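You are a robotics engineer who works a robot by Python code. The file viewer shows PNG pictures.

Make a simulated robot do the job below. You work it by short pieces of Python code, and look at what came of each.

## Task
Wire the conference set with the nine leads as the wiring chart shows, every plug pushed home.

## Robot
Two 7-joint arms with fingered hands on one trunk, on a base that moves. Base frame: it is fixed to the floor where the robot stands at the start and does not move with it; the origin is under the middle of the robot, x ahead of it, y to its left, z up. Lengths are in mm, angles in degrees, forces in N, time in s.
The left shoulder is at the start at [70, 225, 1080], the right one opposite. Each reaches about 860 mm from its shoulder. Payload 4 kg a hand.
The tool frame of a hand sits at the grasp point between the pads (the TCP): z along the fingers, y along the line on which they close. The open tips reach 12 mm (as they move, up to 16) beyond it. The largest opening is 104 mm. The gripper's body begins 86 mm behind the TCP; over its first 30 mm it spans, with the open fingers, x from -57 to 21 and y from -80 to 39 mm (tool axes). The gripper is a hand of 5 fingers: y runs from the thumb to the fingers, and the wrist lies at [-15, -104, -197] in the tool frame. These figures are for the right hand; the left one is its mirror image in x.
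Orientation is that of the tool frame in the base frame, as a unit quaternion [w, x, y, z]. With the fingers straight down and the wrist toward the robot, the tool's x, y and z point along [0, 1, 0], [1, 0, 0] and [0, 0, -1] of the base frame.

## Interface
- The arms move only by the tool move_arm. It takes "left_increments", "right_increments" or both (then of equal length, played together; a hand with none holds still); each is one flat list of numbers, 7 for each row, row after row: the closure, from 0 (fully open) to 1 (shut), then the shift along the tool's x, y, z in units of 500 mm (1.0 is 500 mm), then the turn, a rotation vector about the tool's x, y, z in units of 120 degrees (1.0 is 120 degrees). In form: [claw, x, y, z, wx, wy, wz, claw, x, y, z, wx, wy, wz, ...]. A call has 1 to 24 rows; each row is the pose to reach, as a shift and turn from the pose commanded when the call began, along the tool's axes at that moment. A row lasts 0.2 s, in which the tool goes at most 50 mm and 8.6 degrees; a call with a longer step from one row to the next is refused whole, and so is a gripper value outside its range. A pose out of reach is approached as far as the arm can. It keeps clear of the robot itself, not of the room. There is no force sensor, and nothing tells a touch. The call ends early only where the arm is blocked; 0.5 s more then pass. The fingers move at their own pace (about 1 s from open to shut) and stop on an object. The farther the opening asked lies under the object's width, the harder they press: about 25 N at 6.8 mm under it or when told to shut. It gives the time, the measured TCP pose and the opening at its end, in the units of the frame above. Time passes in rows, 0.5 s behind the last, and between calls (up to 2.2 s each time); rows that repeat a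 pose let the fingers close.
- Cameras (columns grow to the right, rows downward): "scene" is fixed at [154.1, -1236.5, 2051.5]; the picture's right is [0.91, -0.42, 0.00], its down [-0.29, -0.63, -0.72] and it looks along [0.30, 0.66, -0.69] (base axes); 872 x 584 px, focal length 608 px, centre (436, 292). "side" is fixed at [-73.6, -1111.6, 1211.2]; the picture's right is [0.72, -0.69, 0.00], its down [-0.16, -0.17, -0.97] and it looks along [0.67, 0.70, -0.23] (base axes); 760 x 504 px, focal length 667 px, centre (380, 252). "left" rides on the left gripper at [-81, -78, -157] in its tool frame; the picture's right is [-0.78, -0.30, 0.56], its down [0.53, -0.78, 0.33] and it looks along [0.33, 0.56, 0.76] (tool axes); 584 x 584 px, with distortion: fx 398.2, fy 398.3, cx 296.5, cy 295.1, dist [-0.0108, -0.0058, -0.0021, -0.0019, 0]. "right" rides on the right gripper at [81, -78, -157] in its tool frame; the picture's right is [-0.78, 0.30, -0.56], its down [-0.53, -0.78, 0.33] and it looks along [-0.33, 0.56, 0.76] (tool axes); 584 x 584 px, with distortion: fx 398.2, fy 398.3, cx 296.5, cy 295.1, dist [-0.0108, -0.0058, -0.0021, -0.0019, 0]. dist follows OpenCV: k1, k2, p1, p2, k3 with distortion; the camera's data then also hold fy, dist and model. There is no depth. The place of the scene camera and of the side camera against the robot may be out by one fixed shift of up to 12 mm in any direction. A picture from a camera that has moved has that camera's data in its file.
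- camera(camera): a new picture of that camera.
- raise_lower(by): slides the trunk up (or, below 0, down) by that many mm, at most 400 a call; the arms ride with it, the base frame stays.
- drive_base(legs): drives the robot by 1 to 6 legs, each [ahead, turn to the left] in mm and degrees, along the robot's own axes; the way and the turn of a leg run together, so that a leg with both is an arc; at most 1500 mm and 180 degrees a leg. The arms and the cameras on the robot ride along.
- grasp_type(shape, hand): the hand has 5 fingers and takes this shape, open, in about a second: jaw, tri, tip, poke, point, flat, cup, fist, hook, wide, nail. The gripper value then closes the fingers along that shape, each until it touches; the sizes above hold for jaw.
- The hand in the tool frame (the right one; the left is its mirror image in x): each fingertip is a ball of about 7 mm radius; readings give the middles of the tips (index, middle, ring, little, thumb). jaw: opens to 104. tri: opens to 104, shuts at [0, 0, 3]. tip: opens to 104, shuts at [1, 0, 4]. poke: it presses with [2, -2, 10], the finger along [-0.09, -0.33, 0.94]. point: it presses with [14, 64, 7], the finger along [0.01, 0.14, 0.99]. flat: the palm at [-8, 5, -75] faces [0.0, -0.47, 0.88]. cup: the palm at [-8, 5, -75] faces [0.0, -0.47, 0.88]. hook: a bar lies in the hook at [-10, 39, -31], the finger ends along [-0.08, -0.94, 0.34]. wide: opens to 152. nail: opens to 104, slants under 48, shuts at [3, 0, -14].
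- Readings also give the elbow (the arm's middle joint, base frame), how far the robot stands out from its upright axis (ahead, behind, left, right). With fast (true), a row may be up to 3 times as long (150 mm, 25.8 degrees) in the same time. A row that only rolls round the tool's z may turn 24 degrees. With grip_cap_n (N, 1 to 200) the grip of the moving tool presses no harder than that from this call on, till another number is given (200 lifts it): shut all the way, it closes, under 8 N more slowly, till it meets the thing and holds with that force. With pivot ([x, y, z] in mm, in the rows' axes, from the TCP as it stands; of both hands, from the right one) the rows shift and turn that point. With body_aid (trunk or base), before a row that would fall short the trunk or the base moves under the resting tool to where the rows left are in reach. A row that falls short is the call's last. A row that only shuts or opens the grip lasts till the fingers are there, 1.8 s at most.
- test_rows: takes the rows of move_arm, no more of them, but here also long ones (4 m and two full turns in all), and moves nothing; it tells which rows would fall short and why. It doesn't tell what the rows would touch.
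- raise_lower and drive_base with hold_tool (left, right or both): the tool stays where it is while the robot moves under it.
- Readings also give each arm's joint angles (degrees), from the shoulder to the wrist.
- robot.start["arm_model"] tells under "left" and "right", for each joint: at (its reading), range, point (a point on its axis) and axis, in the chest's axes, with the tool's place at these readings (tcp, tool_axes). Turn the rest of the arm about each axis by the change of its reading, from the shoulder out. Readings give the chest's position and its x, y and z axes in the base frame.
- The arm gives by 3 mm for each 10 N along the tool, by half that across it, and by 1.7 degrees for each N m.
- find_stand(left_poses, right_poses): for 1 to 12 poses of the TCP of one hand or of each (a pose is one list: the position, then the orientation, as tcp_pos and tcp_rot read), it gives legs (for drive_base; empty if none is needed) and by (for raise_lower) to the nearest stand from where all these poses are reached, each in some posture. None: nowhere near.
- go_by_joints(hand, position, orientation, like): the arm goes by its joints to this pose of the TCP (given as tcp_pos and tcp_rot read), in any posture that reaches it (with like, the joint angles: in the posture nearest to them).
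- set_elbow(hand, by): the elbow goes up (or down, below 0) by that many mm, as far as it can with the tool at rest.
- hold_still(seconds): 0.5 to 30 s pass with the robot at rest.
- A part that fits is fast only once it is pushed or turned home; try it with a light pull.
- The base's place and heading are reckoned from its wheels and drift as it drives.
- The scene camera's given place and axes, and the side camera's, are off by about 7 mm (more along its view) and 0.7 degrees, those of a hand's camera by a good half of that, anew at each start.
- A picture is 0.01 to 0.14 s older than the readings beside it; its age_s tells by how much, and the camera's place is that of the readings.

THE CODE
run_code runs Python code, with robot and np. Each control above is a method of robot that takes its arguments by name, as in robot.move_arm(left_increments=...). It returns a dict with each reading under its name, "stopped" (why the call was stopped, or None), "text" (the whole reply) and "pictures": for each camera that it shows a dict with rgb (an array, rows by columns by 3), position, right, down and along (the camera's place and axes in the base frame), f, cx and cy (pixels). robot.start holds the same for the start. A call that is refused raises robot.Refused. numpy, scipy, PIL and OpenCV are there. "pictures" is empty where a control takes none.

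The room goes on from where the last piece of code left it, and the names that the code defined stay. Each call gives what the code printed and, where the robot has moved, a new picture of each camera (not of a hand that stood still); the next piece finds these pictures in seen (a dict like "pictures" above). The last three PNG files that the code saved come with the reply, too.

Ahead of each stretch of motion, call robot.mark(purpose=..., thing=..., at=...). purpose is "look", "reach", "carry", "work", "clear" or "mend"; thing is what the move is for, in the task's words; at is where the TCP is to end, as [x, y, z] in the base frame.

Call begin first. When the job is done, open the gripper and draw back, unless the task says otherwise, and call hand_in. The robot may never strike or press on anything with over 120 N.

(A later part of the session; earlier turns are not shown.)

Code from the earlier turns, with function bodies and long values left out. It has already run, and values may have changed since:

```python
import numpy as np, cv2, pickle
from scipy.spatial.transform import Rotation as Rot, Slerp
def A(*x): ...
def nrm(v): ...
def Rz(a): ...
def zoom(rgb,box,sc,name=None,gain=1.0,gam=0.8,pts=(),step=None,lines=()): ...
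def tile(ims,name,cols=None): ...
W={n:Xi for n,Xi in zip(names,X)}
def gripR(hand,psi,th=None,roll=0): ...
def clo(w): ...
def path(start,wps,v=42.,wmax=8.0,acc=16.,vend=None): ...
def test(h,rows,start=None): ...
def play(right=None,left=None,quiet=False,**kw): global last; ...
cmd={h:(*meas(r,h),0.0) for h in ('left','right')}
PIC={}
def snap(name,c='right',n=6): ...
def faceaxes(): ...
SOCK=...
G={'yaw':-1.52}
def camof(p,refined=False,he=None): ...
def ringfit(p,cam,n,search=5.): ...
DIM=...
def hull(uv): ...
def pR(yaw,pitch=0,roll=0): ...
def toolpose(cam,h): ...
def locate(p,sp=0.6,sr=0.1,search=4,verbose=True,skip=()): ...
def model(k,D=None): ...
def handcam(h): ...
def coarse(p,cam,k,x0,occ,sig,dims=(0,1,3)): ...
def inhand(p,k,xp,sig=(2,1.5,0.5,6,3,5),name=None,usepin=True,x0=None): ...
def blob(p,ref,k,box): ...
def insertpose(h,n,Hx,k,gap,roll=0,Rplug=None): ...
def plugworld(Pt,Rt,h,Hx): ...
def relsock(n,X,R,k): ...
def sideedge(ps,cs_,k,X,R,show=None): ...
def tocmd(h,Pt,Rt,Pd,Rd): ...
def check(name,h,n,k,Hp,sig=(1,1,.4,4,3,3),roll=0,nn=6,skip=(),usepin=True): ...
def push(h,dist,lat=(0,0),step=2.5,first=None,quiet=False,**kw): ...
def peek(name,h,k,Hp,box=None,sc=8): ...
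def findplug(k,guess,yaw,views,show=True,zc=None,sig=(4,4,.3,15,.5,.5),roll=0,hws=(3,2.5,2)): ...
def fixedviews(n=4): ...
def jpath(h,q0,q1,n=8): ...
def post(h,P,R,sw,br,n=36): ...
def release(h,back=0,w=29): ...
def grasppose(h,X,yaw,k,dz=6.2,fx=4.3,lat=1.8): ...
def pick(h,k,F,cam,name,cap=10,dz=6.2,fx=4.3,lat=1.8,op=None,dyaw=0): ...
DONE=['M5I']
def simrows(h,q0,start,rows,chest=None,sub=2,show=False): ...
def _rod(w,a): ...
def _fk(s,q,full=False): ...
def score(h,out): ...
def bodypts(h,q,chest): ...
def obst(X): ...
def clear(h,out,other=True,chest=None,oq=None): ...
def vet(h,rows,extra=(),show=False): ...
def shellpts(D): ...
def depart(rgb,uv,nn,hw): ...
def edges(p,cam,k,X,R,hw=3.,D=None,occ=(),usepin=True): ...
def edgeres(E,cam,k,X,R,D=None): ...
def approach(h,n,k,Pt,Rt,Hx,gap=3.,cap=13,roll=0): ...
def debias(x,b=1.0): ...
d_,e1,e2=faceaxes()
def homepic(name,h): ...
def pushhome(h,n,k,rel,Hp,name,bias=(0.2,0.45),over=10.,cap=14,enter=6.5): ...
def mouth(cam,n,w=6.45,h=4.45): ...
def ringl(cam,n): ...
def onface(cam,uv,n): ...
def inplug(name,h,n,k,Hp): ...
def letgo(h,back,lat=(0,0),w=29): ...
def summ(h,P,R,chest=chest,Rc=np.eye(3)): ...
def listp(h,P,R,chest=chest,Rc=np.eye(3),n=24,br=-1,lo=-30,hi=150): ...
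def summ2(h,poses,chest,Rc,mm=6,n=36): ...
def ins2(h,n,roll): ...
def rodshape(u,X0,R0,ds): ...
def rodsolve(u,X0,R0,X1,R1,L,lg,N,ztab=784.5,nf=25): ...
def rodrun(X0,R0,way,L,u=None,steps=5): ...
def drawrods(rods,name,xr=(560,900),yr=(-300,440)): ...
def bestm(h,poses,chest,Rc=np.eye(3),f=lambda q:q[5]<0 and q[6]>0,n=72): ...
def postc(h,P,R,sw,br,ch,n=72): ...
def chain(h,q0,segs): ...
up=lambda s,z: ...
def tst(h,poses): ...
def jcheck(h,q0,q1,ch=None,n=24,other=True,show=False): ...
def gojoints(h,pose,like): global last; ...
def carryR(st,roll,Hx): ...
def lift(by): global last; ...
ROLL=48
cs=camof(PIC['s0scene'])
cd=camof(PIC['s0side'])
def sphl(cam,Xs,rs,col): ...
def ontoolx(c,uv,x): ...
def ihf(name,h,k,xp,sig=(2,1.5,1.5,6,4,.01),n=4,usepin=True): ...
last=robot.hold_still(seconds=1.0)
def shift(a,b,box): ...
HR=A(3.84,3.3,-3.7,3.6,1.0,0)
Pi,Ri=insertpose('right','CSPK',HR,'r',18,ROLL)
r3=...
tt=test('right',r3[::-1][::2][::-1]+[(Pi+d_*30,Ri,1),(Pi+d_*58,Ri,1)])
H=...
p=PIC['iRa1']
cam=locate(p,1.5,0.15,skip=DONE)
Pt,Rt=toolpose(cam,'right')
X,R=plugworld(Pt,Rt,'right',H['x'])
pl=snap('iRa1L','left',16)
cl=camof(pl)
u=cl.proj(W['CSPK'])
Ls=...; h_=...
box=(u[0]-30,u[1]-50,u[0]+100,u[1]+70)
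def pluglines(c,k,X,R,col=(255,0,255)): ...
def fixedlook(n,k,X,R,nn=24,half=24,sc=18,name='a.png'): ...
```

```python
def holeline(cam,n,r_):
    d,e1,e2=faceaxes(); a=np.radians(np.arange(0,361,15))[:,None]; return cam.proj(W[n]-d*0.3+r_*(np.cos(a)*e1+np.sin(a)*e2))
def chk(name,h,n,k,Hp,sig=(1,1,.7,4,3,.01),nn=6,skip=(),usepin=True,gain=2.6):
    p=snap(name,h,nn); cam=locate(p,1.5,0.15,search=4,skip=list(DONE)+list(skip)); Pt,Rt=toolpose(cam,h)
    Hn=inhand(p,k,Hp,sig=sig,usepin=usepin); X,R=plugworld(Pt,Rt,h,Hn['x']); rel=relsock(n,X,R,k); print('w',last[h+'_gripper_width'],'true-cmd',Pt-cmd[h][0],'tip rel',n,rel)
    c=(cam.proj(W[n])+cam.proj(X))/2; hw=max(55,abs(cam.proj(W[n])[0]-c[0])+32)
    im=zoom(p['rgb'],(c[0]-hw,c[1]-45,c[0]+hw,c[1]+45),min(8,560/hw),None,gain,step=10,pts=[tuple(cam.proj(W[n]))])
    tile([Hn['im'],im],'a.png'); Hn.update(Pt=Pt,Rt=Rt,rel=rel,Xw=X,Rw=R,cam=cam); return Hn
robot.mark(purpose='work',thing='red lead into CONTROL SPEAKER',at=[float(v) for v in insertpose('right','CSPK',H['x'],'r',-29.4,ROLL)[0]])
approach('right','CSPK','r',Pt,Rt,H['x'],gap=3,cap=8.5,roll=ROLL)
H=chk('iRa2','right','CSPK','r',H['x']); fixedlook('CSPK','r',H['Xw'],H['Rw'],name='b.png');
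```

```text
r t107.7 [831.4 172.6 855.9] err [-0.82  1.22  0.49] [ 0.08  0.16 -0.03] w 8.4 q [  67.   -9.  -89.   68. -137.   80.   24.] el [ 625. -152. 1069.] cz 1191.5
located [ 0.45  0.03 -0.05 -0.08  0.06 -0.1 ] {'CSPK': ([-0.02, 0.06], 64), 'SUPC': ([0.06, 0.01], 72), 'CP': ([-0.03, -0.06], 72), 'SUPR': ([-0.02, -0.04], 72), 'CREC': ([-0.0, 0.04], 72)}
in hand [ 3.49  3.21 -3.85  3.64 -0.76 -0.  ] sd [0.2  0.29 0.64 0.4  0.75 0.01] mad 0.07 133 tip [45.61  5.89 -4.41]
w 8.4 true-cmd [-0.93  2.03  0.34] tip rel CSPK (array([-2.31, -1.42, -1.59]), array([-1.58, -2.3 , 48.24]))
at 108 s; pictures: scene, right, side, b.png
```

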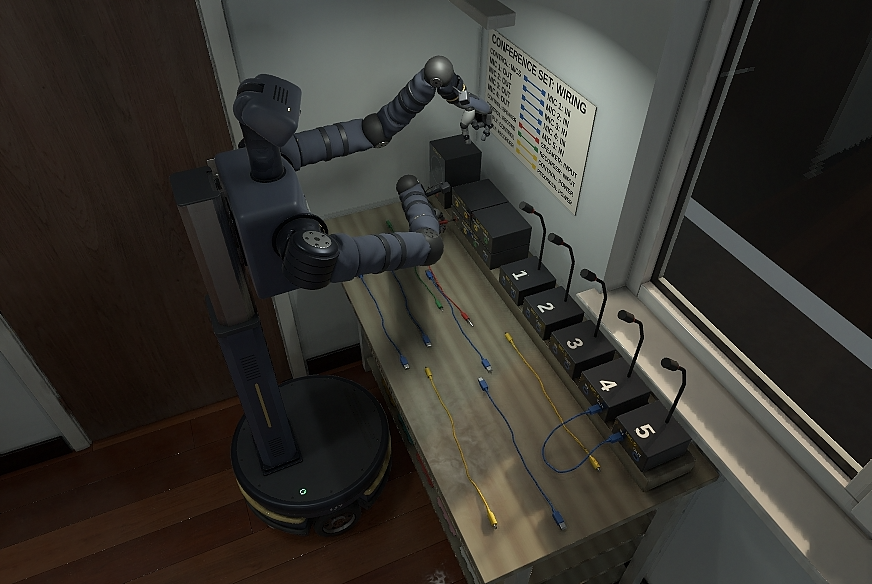

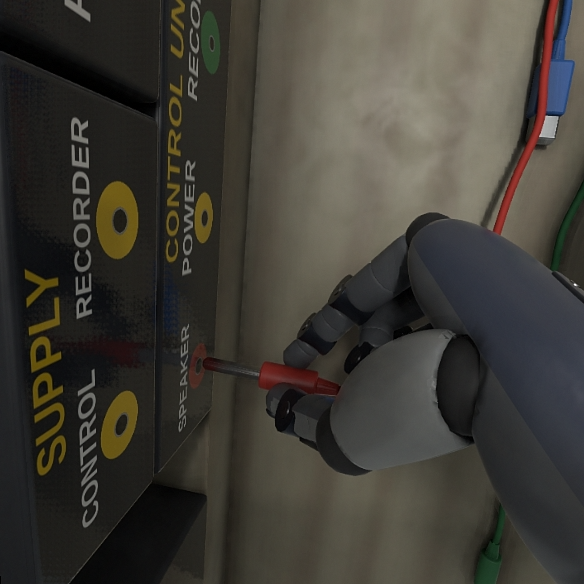

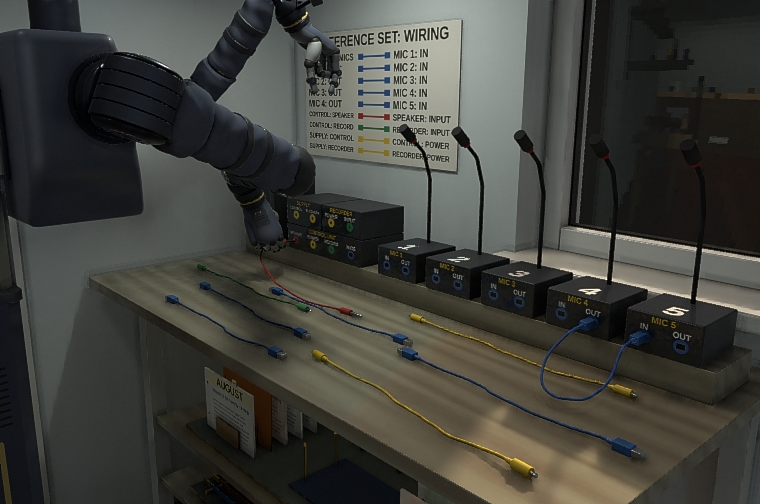

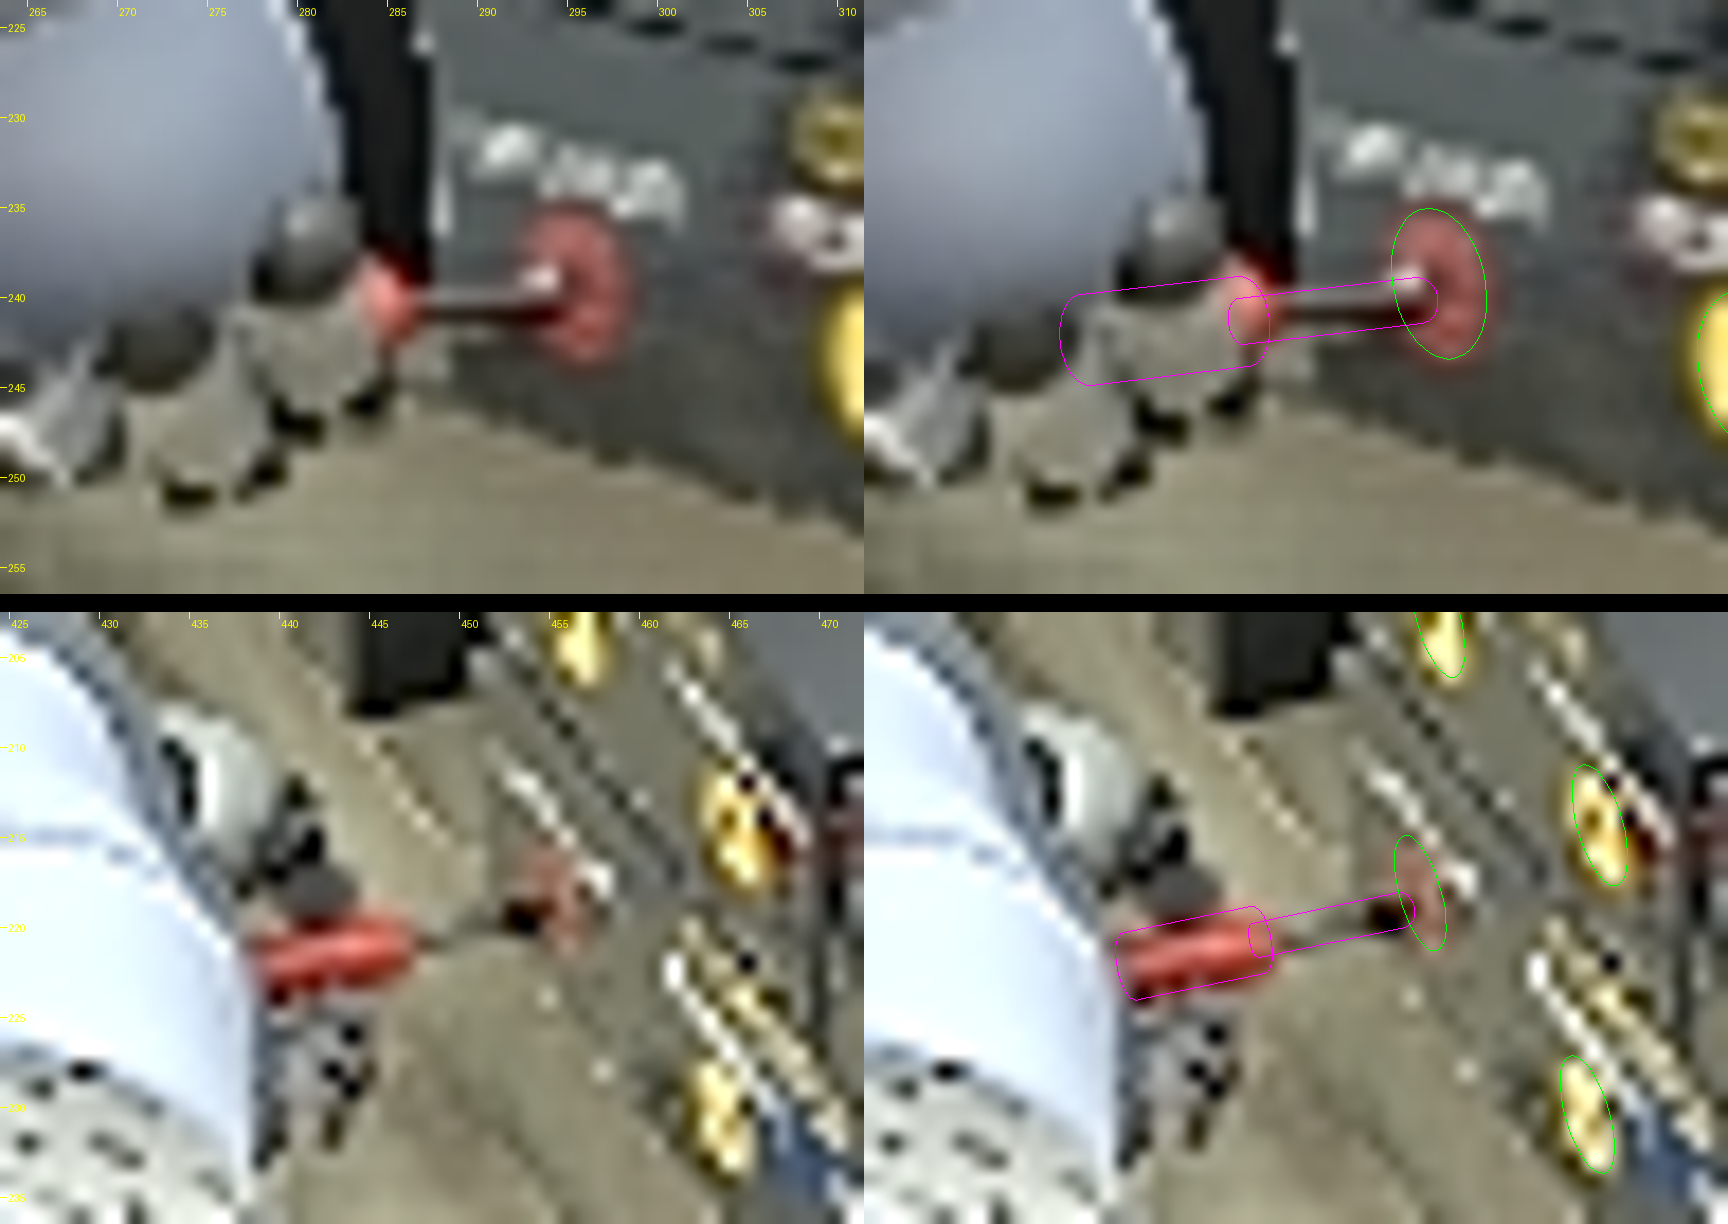

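```python
def alongray(H,k,dz_tip,dz_body):
    """shift the monocular estimate along the camera's rays by these heights"""
    C=H['cam'].C; X=H['Xw']; T=X+H['Rw'][:,0]*(DIM[k]['L']+DIM[k]['pl']); sh=lambda P,dz:P+(C-P)*dz/(C-P)[2]
    T2=sh(T,dz_tip); X2=sh(X,dz_body); a=nrm(T2-X2); ax=np.cross(H['Rw'][:,0],a); R2=Rot.from_rotvec(ax).as_matrix()@H['Rw']
    H=dict(H); H['Xw']=T2-a*(DIM[k]['L']+DIM[k]['pl']); H['Rw']=R2; return H
def aimpose(h,n,k,H,gap,lat=(0,0),rot=1.,ang=(0,0),flat=False):
    """commanded pose that puts the tip on the socket's axis"""
    d,e1,e2=faceaxes(); R=H['Rw']; T=H['Xw']+R[:,0]*(DIM[k]['L']+DIM[k]['pl']); want=(Rz(G['yaw'])@pR(ang[0],ang[1]))[:,0]
    ax=np.cross(R[:,0],want); Q=Rot.from_rotvec(rot*ax*np.arcsin(np.linalg.norm(ax))/max(np.linalg.norm(ax),1e-9)).as_matrix()
    Td=W[n]-d*gap-e1*lat[0]+e2*lat[1]
    return tocmd(h,H['Pt'],H['Rt'],Td+Q@(H['Pt']-T),Q@H['Rt'])
H2=alongray(H,'r',0.55,1.0); print(relsock('CSPK',H2['Xw'],H2['Rw'],'r'))
a=aimpose('right','CSPK','r',H2,1.2); print(a[0]-cmd['right'][0])
play(right=[a],grip_cap_n=8.5)
H=chk('iRa3','right','CSPK','r',H['x'],skip=['CSPK']); fixedlook('CSPK','r',H['Xw'],H['Rw'],name='b.png');
```

```text
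(array([-2.53, -1.67, -1.04]), array([-1.3 , -2.91, 48.26]))
[ 1.41  0.6  -1.29]
r t108.7 [834.1 172.9 855.4] err [0.47 0.93 1.27] [ 0.13 -0.02 -0.01] w 8.4 q [  67.   -8.  -90.   70. -140.   79.   25.] el [ 626. -156. 1067.] cz 1191.5
located [-0.29  1.04  0.27  0.    0.09 -0.  ] {'SUPC': ([0.01, 0.02], 72), 'CP': ([-0.08, -0.04], 72), 'SUPR': ([0.04, -0.0], 72), 'CREC': ([0.01, 0.01], 72)}
in hand [ 3.52  3.21 -3.86  3.28 -1.07 -0.  ] sd [0.2  0.3  0.64 0.44 0.87 0.01] mad 0.06 136 tip [45.64  5.62 -4.65]
w 8.4 true-cmd [-0.73  1.81  0.59] tip rel CSPK (array([-0.73,  0.13, -0.54]), array([-0.2 ,  0.25, 48.46]))
at 109 s; pictures: scene, right, side, b.png
```

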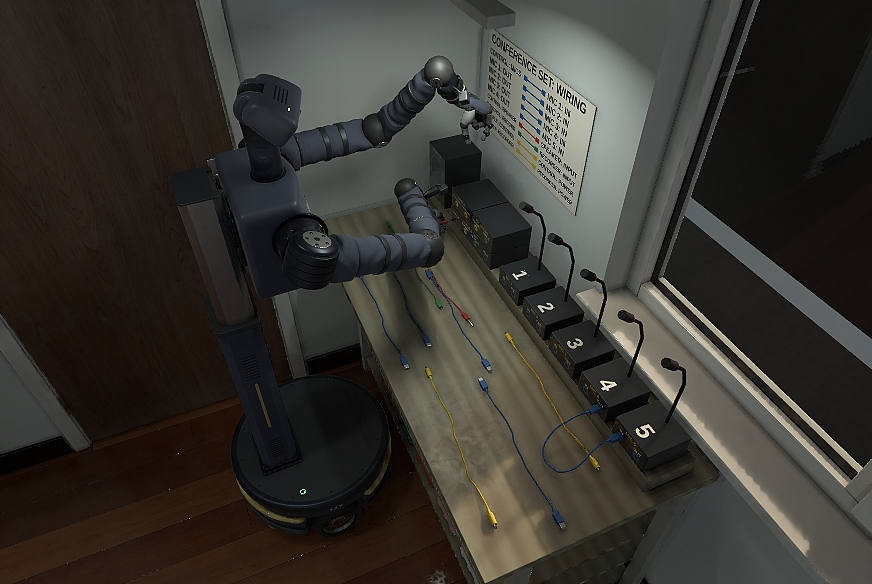

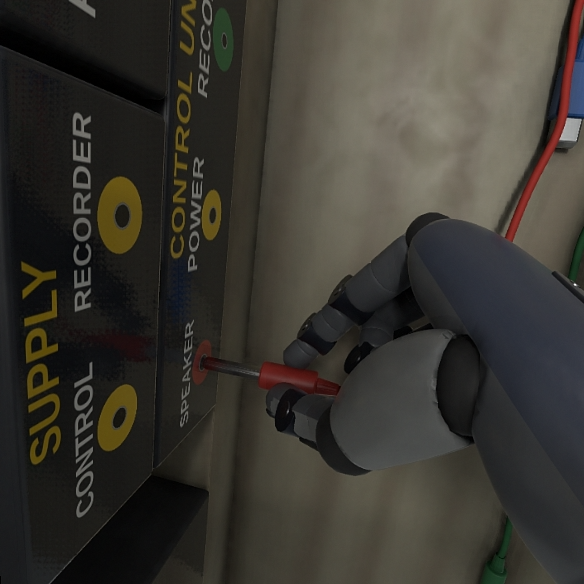

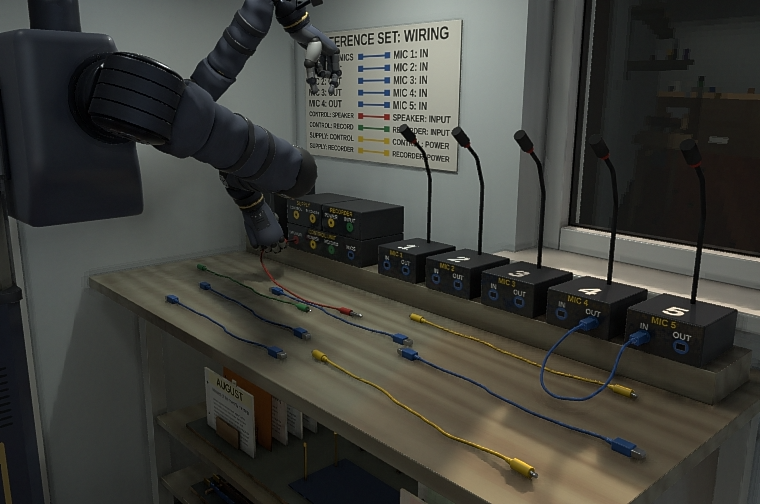

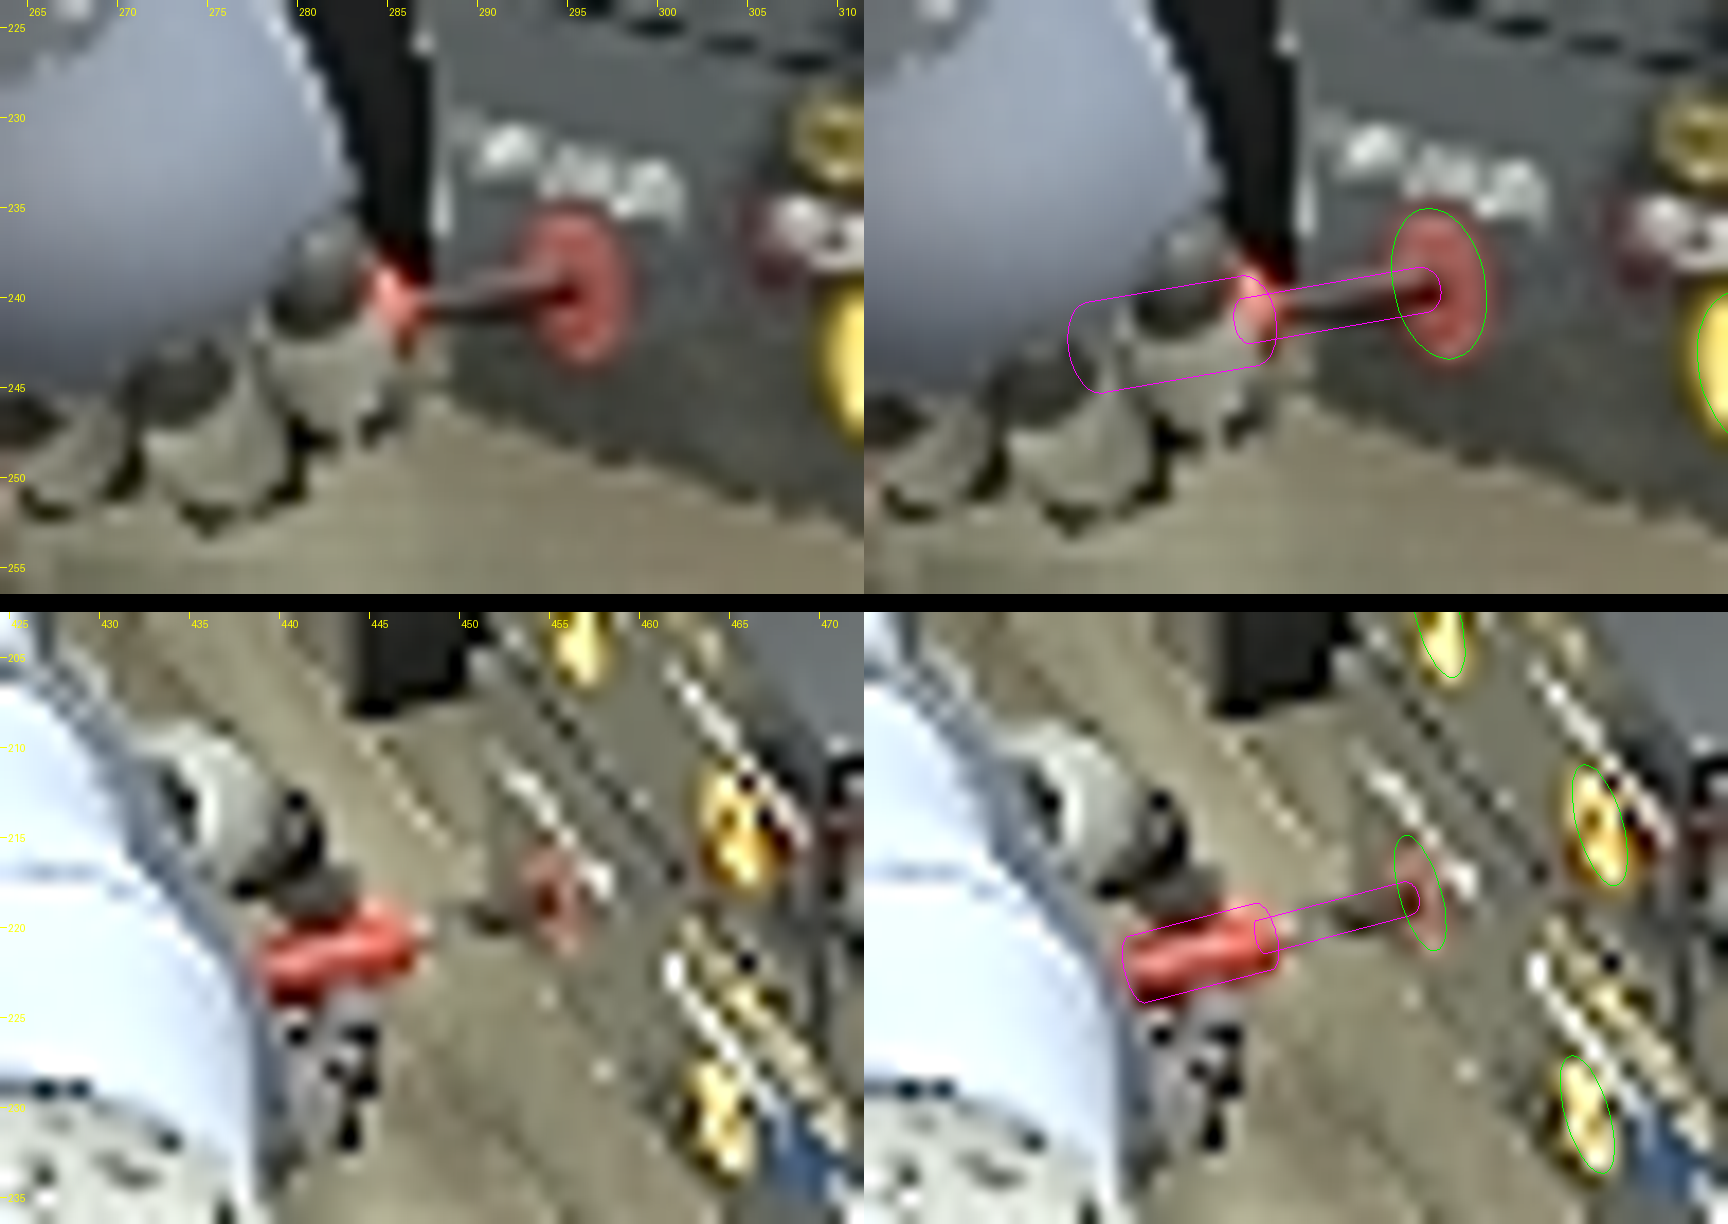

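```python
push('right',5.8,step=2.0,grip_cap_n=10)
H=chk('iRa4','right','CSPK','r',H['x'],skip=['CSPK'],usepin=False,sig=(1.5,1,.5,4,1,.01)); print(last['right_fingertips'])
```

```text
r t109.6 [839.9 172.5 855. ] err [0.47 0.69 0.87] [ 0.28  0.1  -0.03] w 7.0 q [  67.   -9.  -90.   69. -140.   78.   24.] el [ 627. -152. 1070.] cz 1191.5
located [-0.21 -0.71 -0.68 -0.07 -0.02 -0.02] {'SUPC': ([0.02, 0.03], 72), 'CP': ([0.01, -0.02], 72), 'SUPR': ([-0.03, -0.04], 72), 'CREC': ([0.01, 0.04], 72)}
in hand [ 3.52  3.34 -3.85  3.96 -1.04 -0.  ] sd [0.16 0.31 0.48 1.49 0.94 0.01] mad 0.03 46 tip [45.61  6.26 -4.61]
w 7.0 true-cmd [-0.56  1.45  0.35] tip rel CSPK (array([ 5.25,  0.16, -0.32]), array([ 0.22,  0.73, 48.37]))
[[0.8, 9.2, 3.6], [-7.8, -3.4, -54.7], [-24.7, -5.2, -62.9], [-37.1, -5.6, -68.6], [1.4, -13.8, 2.6]]
at 110 s; pictures: scene, right, side
```

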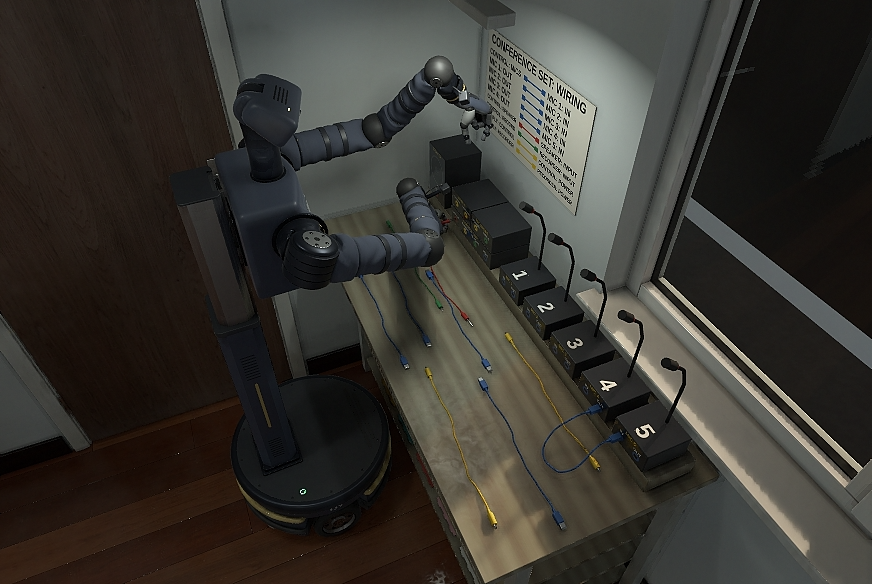

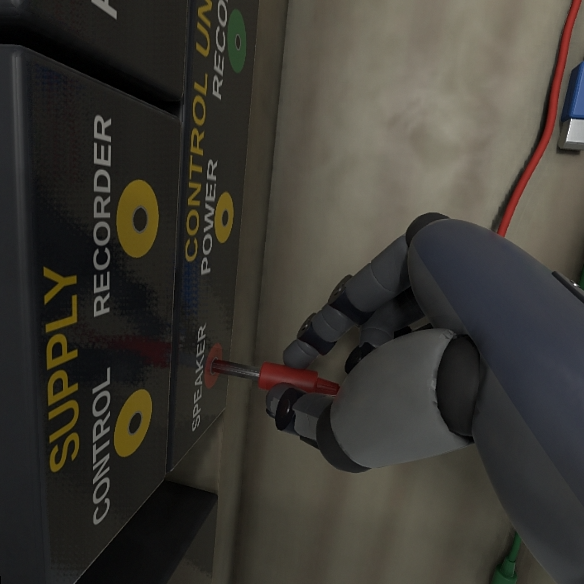

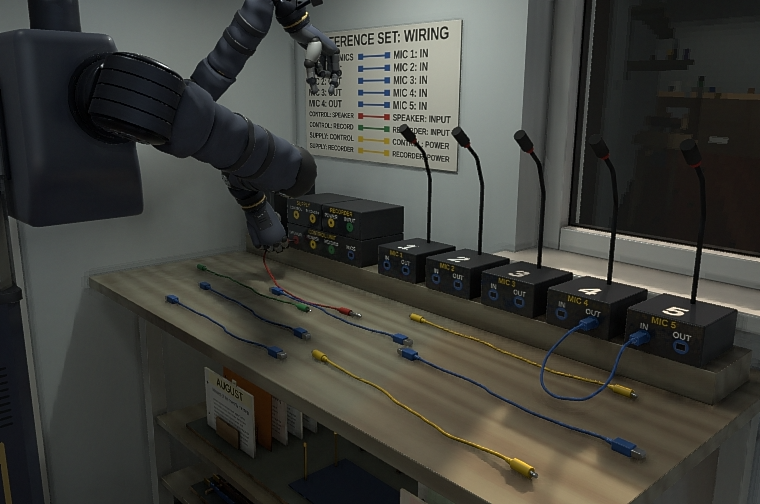

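```python
def shove(h,dist,over,ff=(0,0),cap=13,step=4.,ostep=2.5):
    """slide dist, then press `over` further with a sideways feed-forward (left, up)"""
    d,e1,e2=faceaxes(); P,R,c=cmd[h]; n=int(np.ceil(dist/step)); m=int(np.ceil(over/ostep)); L=-e1*ff[0]+e2*ff[1]
    rows=[(P+d*dist*(i+1)/n,R,c) for i in range(n)]+[(P+d*dist+(d*over+L)*(i+1)/m,R,c) for i in range(m)]
    r=play(**{h:rows},grip_cap_n=cap); print(r[h+'_fingertips'][0],r[h+'_fingertips'][4]); return r
shove('right',24,2.5,ff=(1.0,0),cap=12)
H=chk('iRa5','right','CSPK','r',H['x'],skip=['CSPK'],usepin=False,sig=(3,1.5,.5,4,1,.01))
```

```text
r t111.6 [865.  170.5 856.1] err [-0.95 -1.56  1.97] [ 0.14 -0.07 -0.15] w 3.6 q [  68.  -10.  -89.   62. -139.   75.   20.] el [ 625. -145. 1071.] cz 1191.4
[1.6, 3.1, 3.5] [1.9, -7.4, 1.7]
located [ 0.82  1.24  0.12  0.03 -0.02 -0.01] {'SUPC': ([0.0, 0.01], 72), 'CP': ([0.03, -0.05], 72), 'SUPR': ([-0.02, 0.01], 72), 'CREC': ([-0.0, 0.01], 72)}
in hand [ 2.65  4.16 -3.88  4.5  -0.84 -0.  ] sd [0.18 0.47 0.5  3.1  0.98 0.01] mad 0.14 27 tip [44.71  7.47 -4.5 ]
w 3.6 true-cmd [-1.08 -0.38  1.82] tip rel CSPK (array([30.45,  0.03,  2.28]), array([ 0.38,  1.42, 48.37]))
at 112 s; pictures: scene, right, side, a.png
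```

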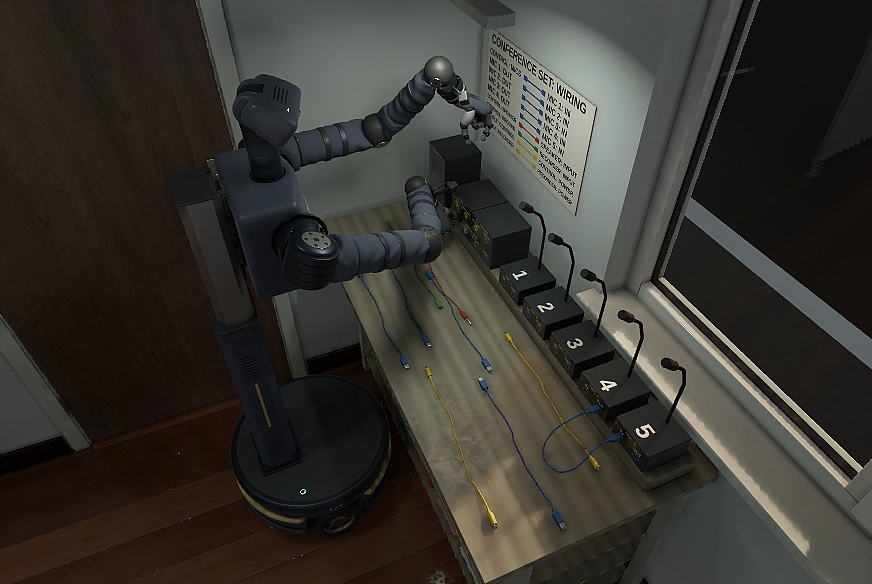

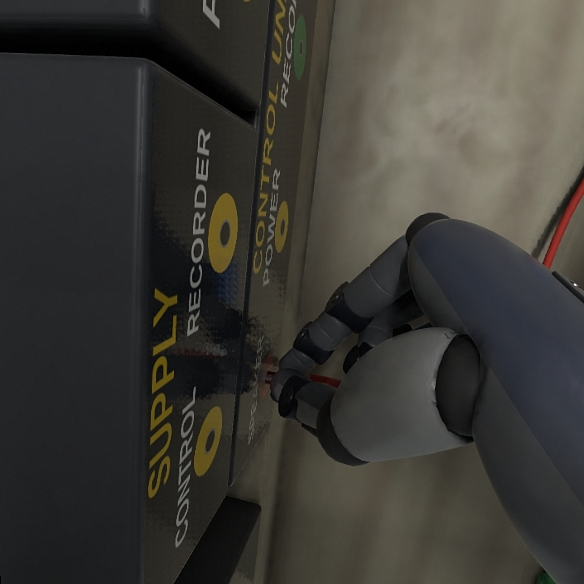

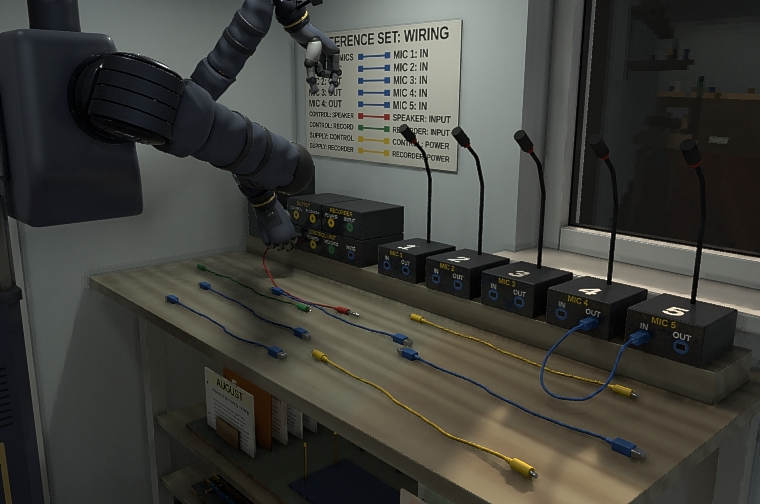

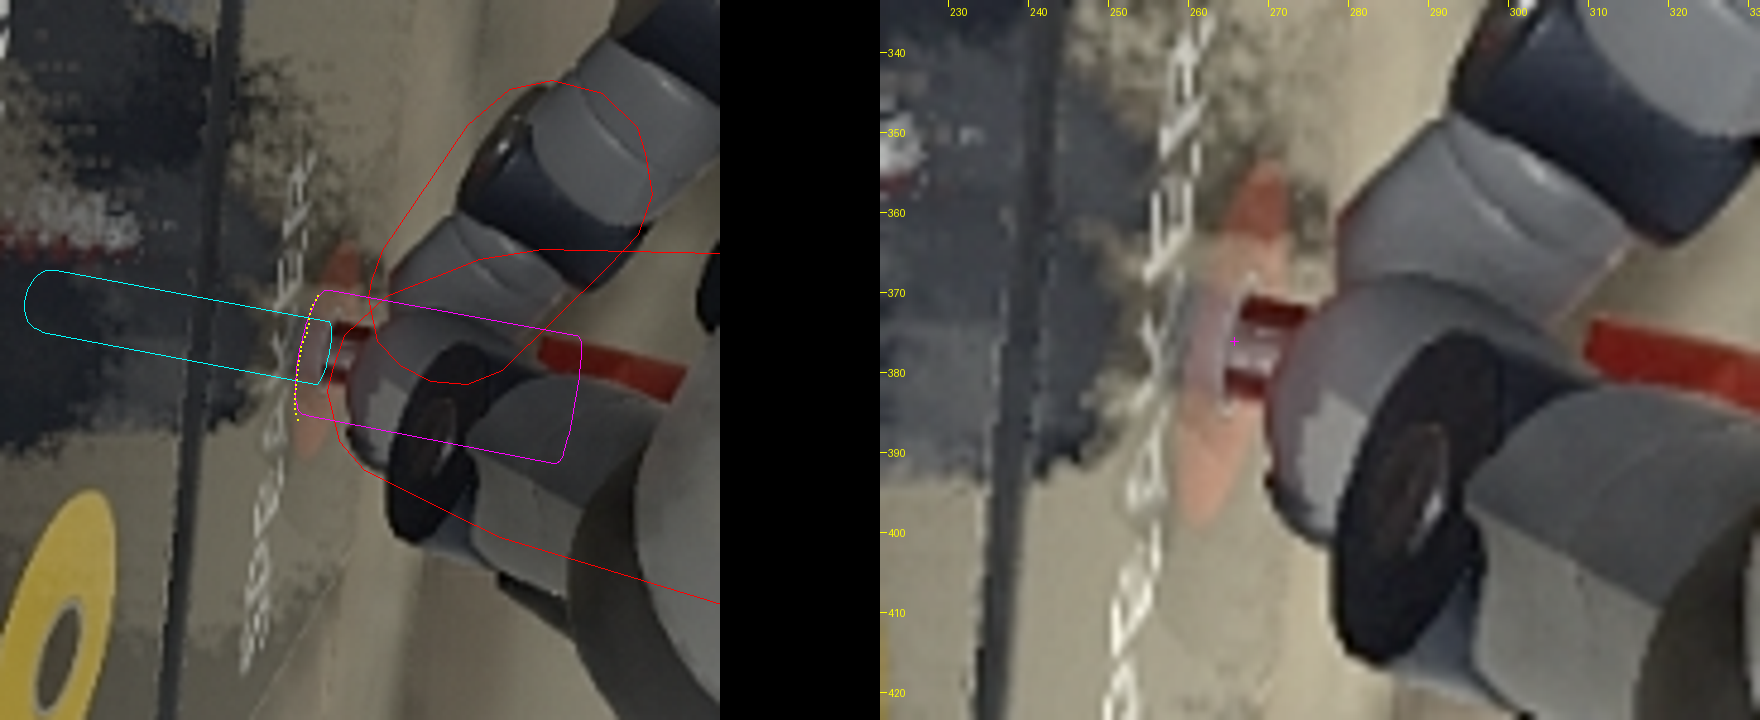

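```python
pl=snap('iRa5L','left',16); cl=camof(pl); u=cl.proj(W['CSPK']); Rs_=Rz(G['yaw'])
zoom(pl['rgb'],(u[0]-35,u[1]-25,u[0]+75,u[1]+95),9,'a.png',2.8,step=10)
fixedlook('CSPK','r',W['CSPK']-d_*(12.8+15),Rs_,name='b.png',half=30,sc=14);
zoom(PIC['iRa5']['rgb'],(240,320,380,430),10,'c.png',3.5,step=10);
```

```text
at 112 s; pictures: a.png, b.png, c.png
```

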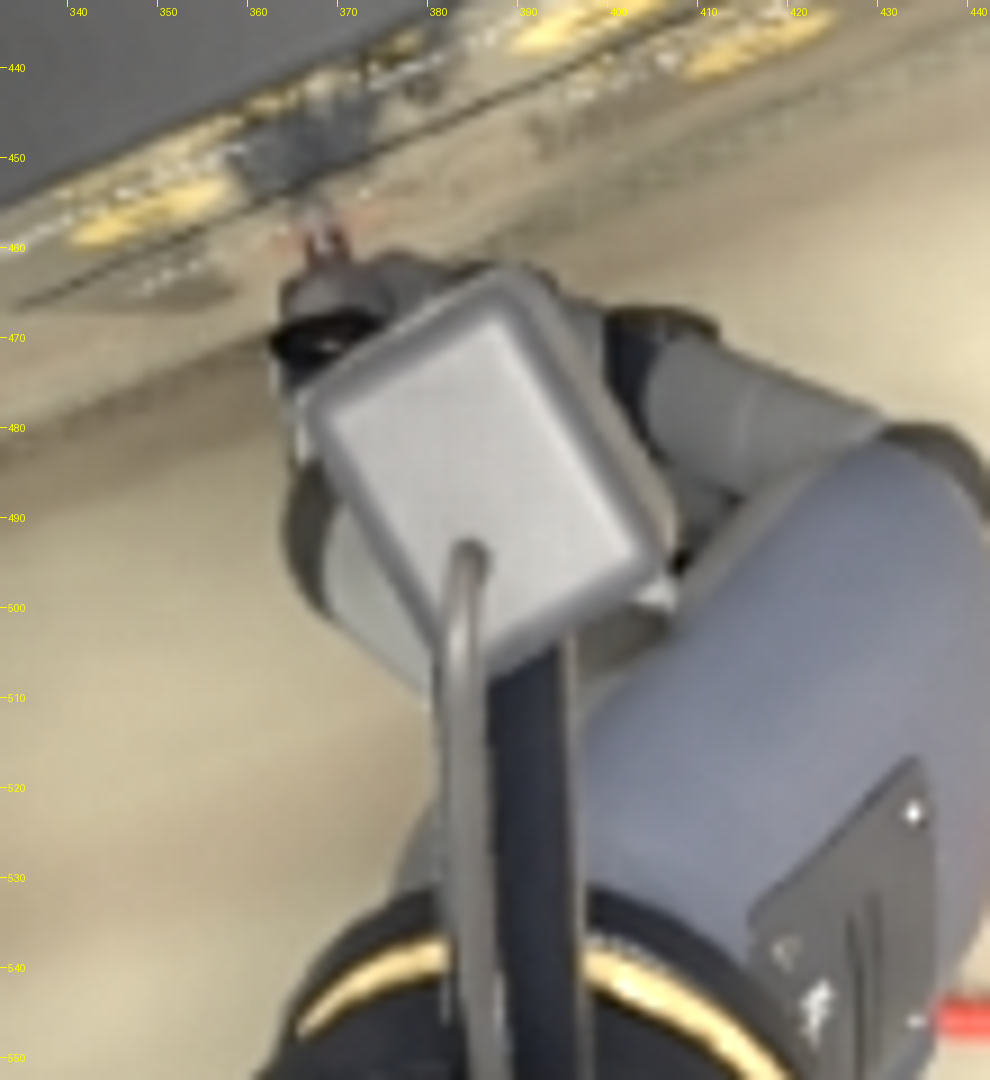

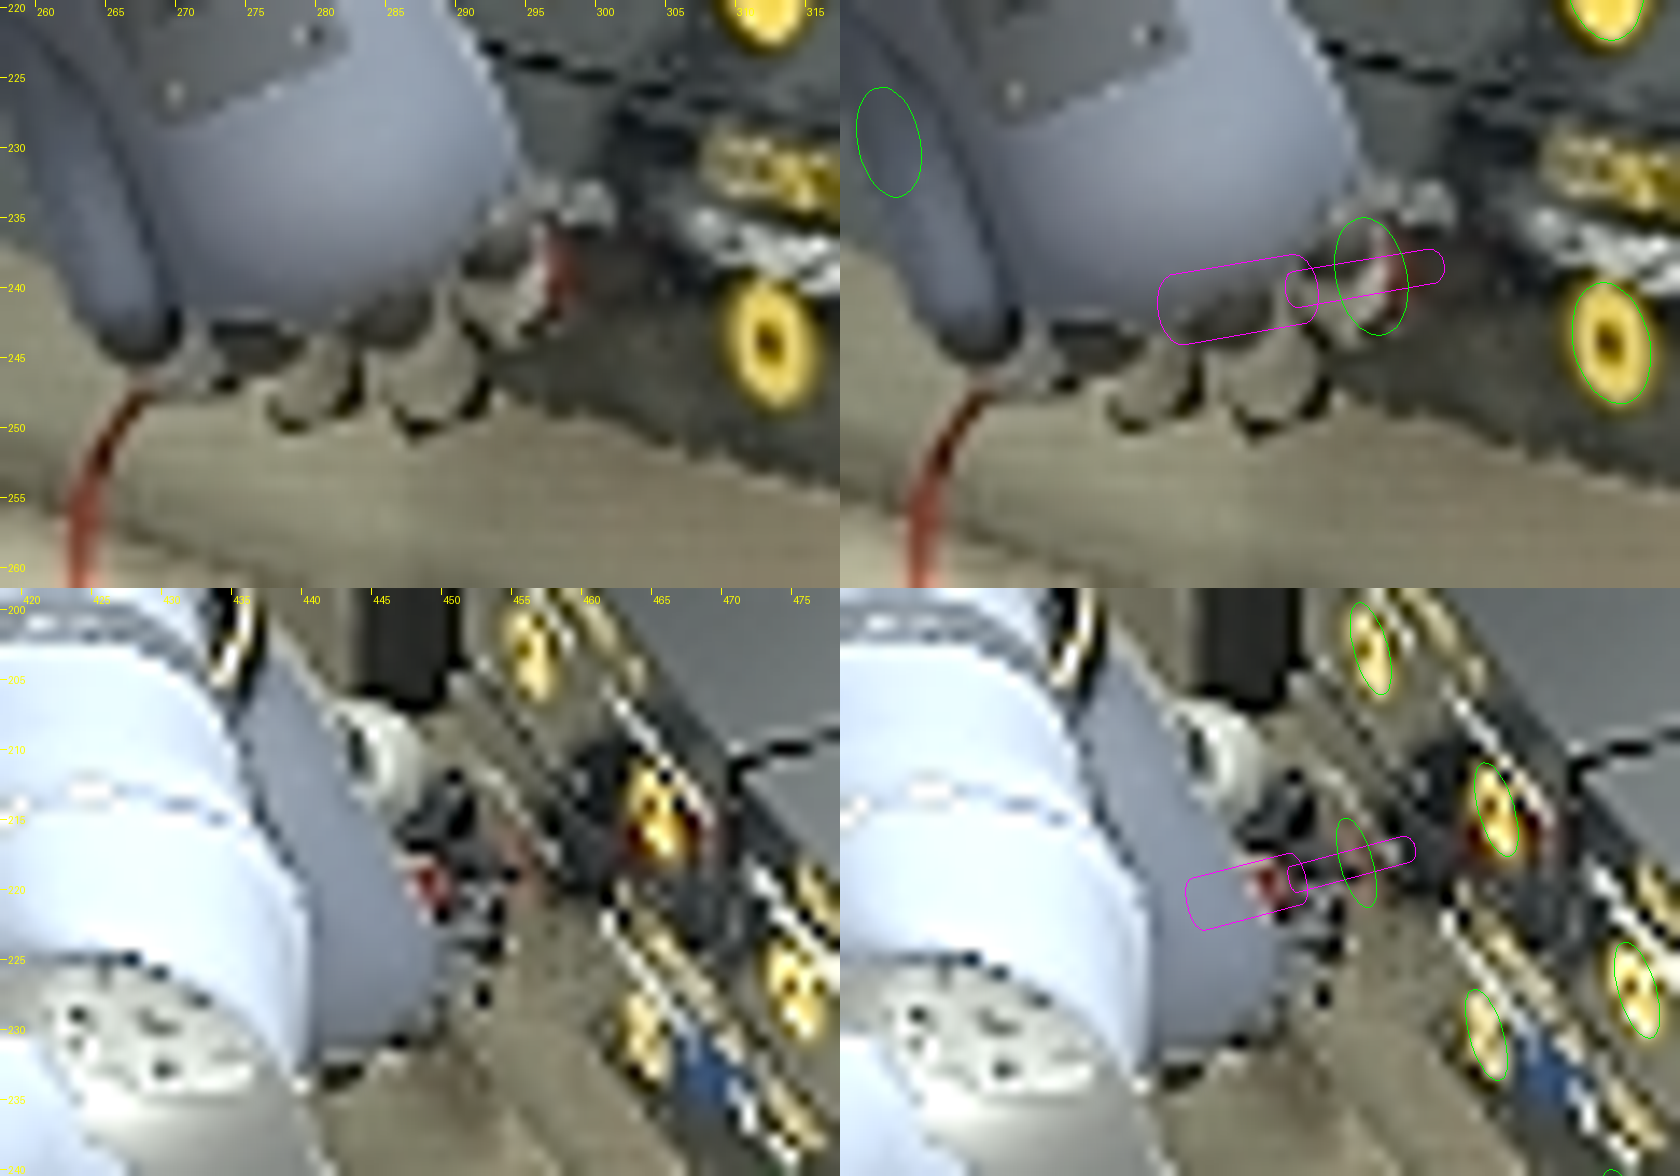

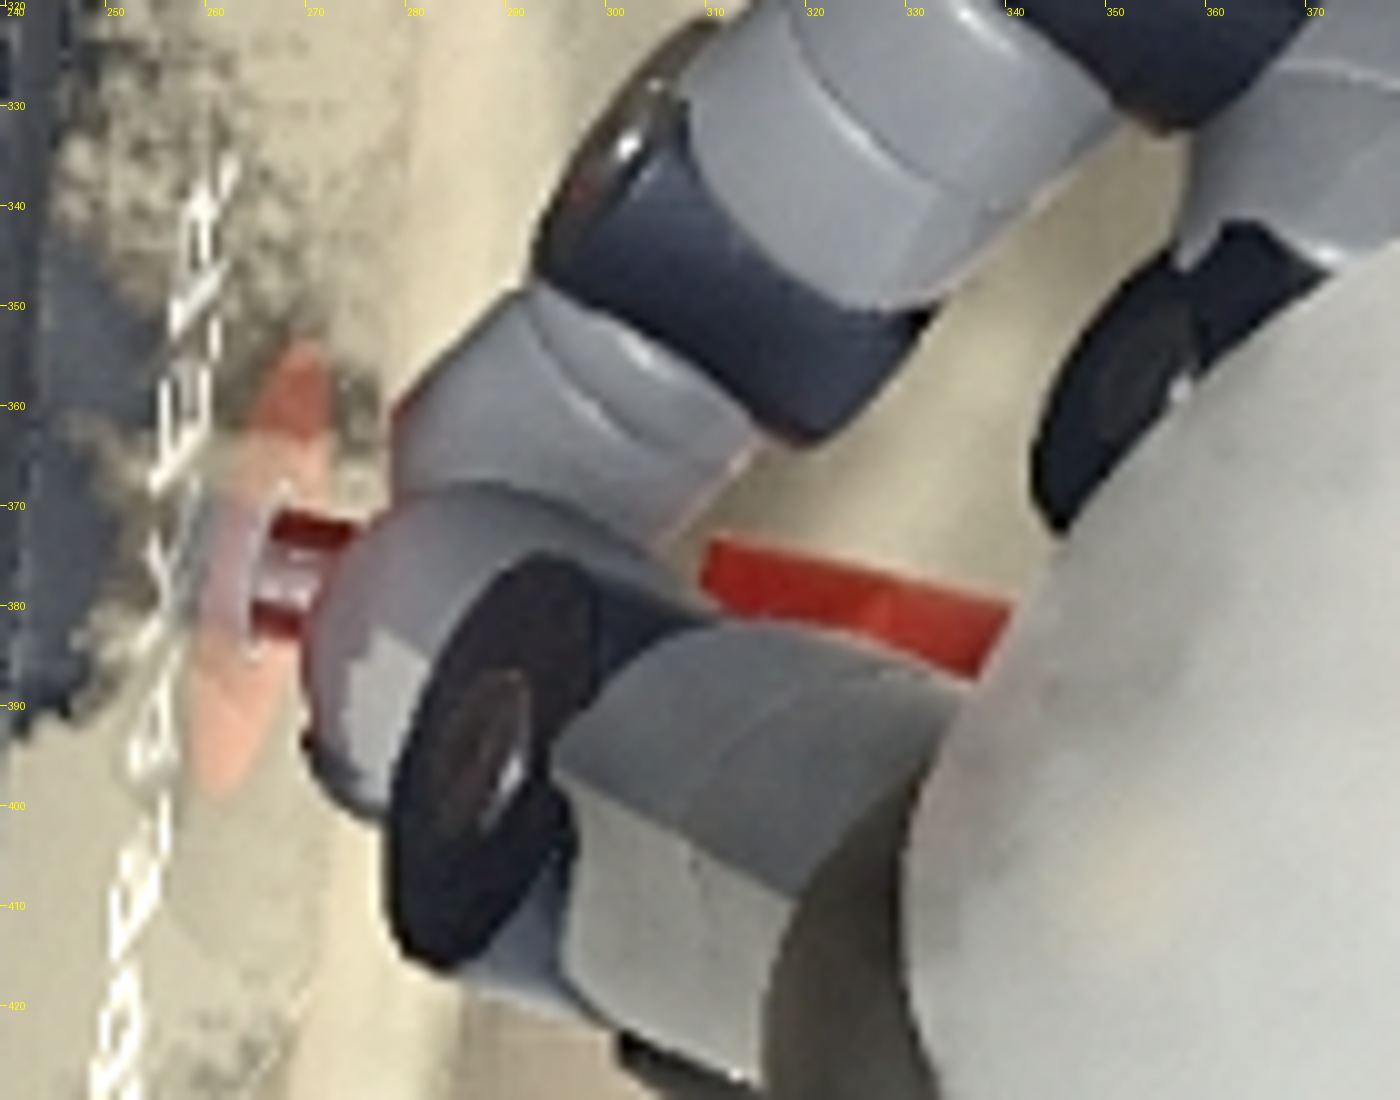

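```python
P,R,_=cmd['right']; d,e1,e2=faceaxes(); c26=clo(26); Pb=P-d*44+e1*1.0
robot.mark(purpose='mend',thing='red plug at CONTROL SPEAKER (pinch slid off)',at=[float(v) for v in Pb])
play(right=[(P-d*2,R,c26),(P-d*4,R,c26)]+path((P-d*4,R,c26),[(Pb,R,c26)],v=14,acc=7))
p=snap('iRa6','right',6); cam=locate(p,1.5,0.15,skip=DONE+['CSPK']); print(last['right_fingertips'])
zoom(p['rgb'],(170,300,360,440),7,'a.png',3.2,step=10,lines=pluglines(cam,'r',W['CSPK']-d_*(42.2-7),Rs_))
fixedlook('CSPK','r',W['CSPK']-d_*(42.2-7),Rs_,name='b.png');
```

```text
r t113.5 [821.8 172.9 855.4] err [-0.13  0.6   1.27] [ 0.16  0.03 -0.1 ] w 29.1 q [  67.   -8.  -91.   72. -141.   80.   26.] el [ 625. -158. 1063.] cz 1191.2
located [ 0.35 -0.6   1.52 -0.1   0.01 -0.03] {'SUPC': ([0.02, 0.02], 72), 'CP': ([-0.02, -0.01], 72), 'SUPR': ([-0.01, -0.04], 72), 'CREC': ([0.01, 0.05], 72)}
[[0.3, 21.0, 4.3], [-9.3, -3.5, -47.4], [-25.1, -6.7, -55.9], [-35.4, -6.8, -62.1], [-0.2, -20.8, 3.3]]
at 113 s; pictures: scene, right, side, a.png, b.png
```

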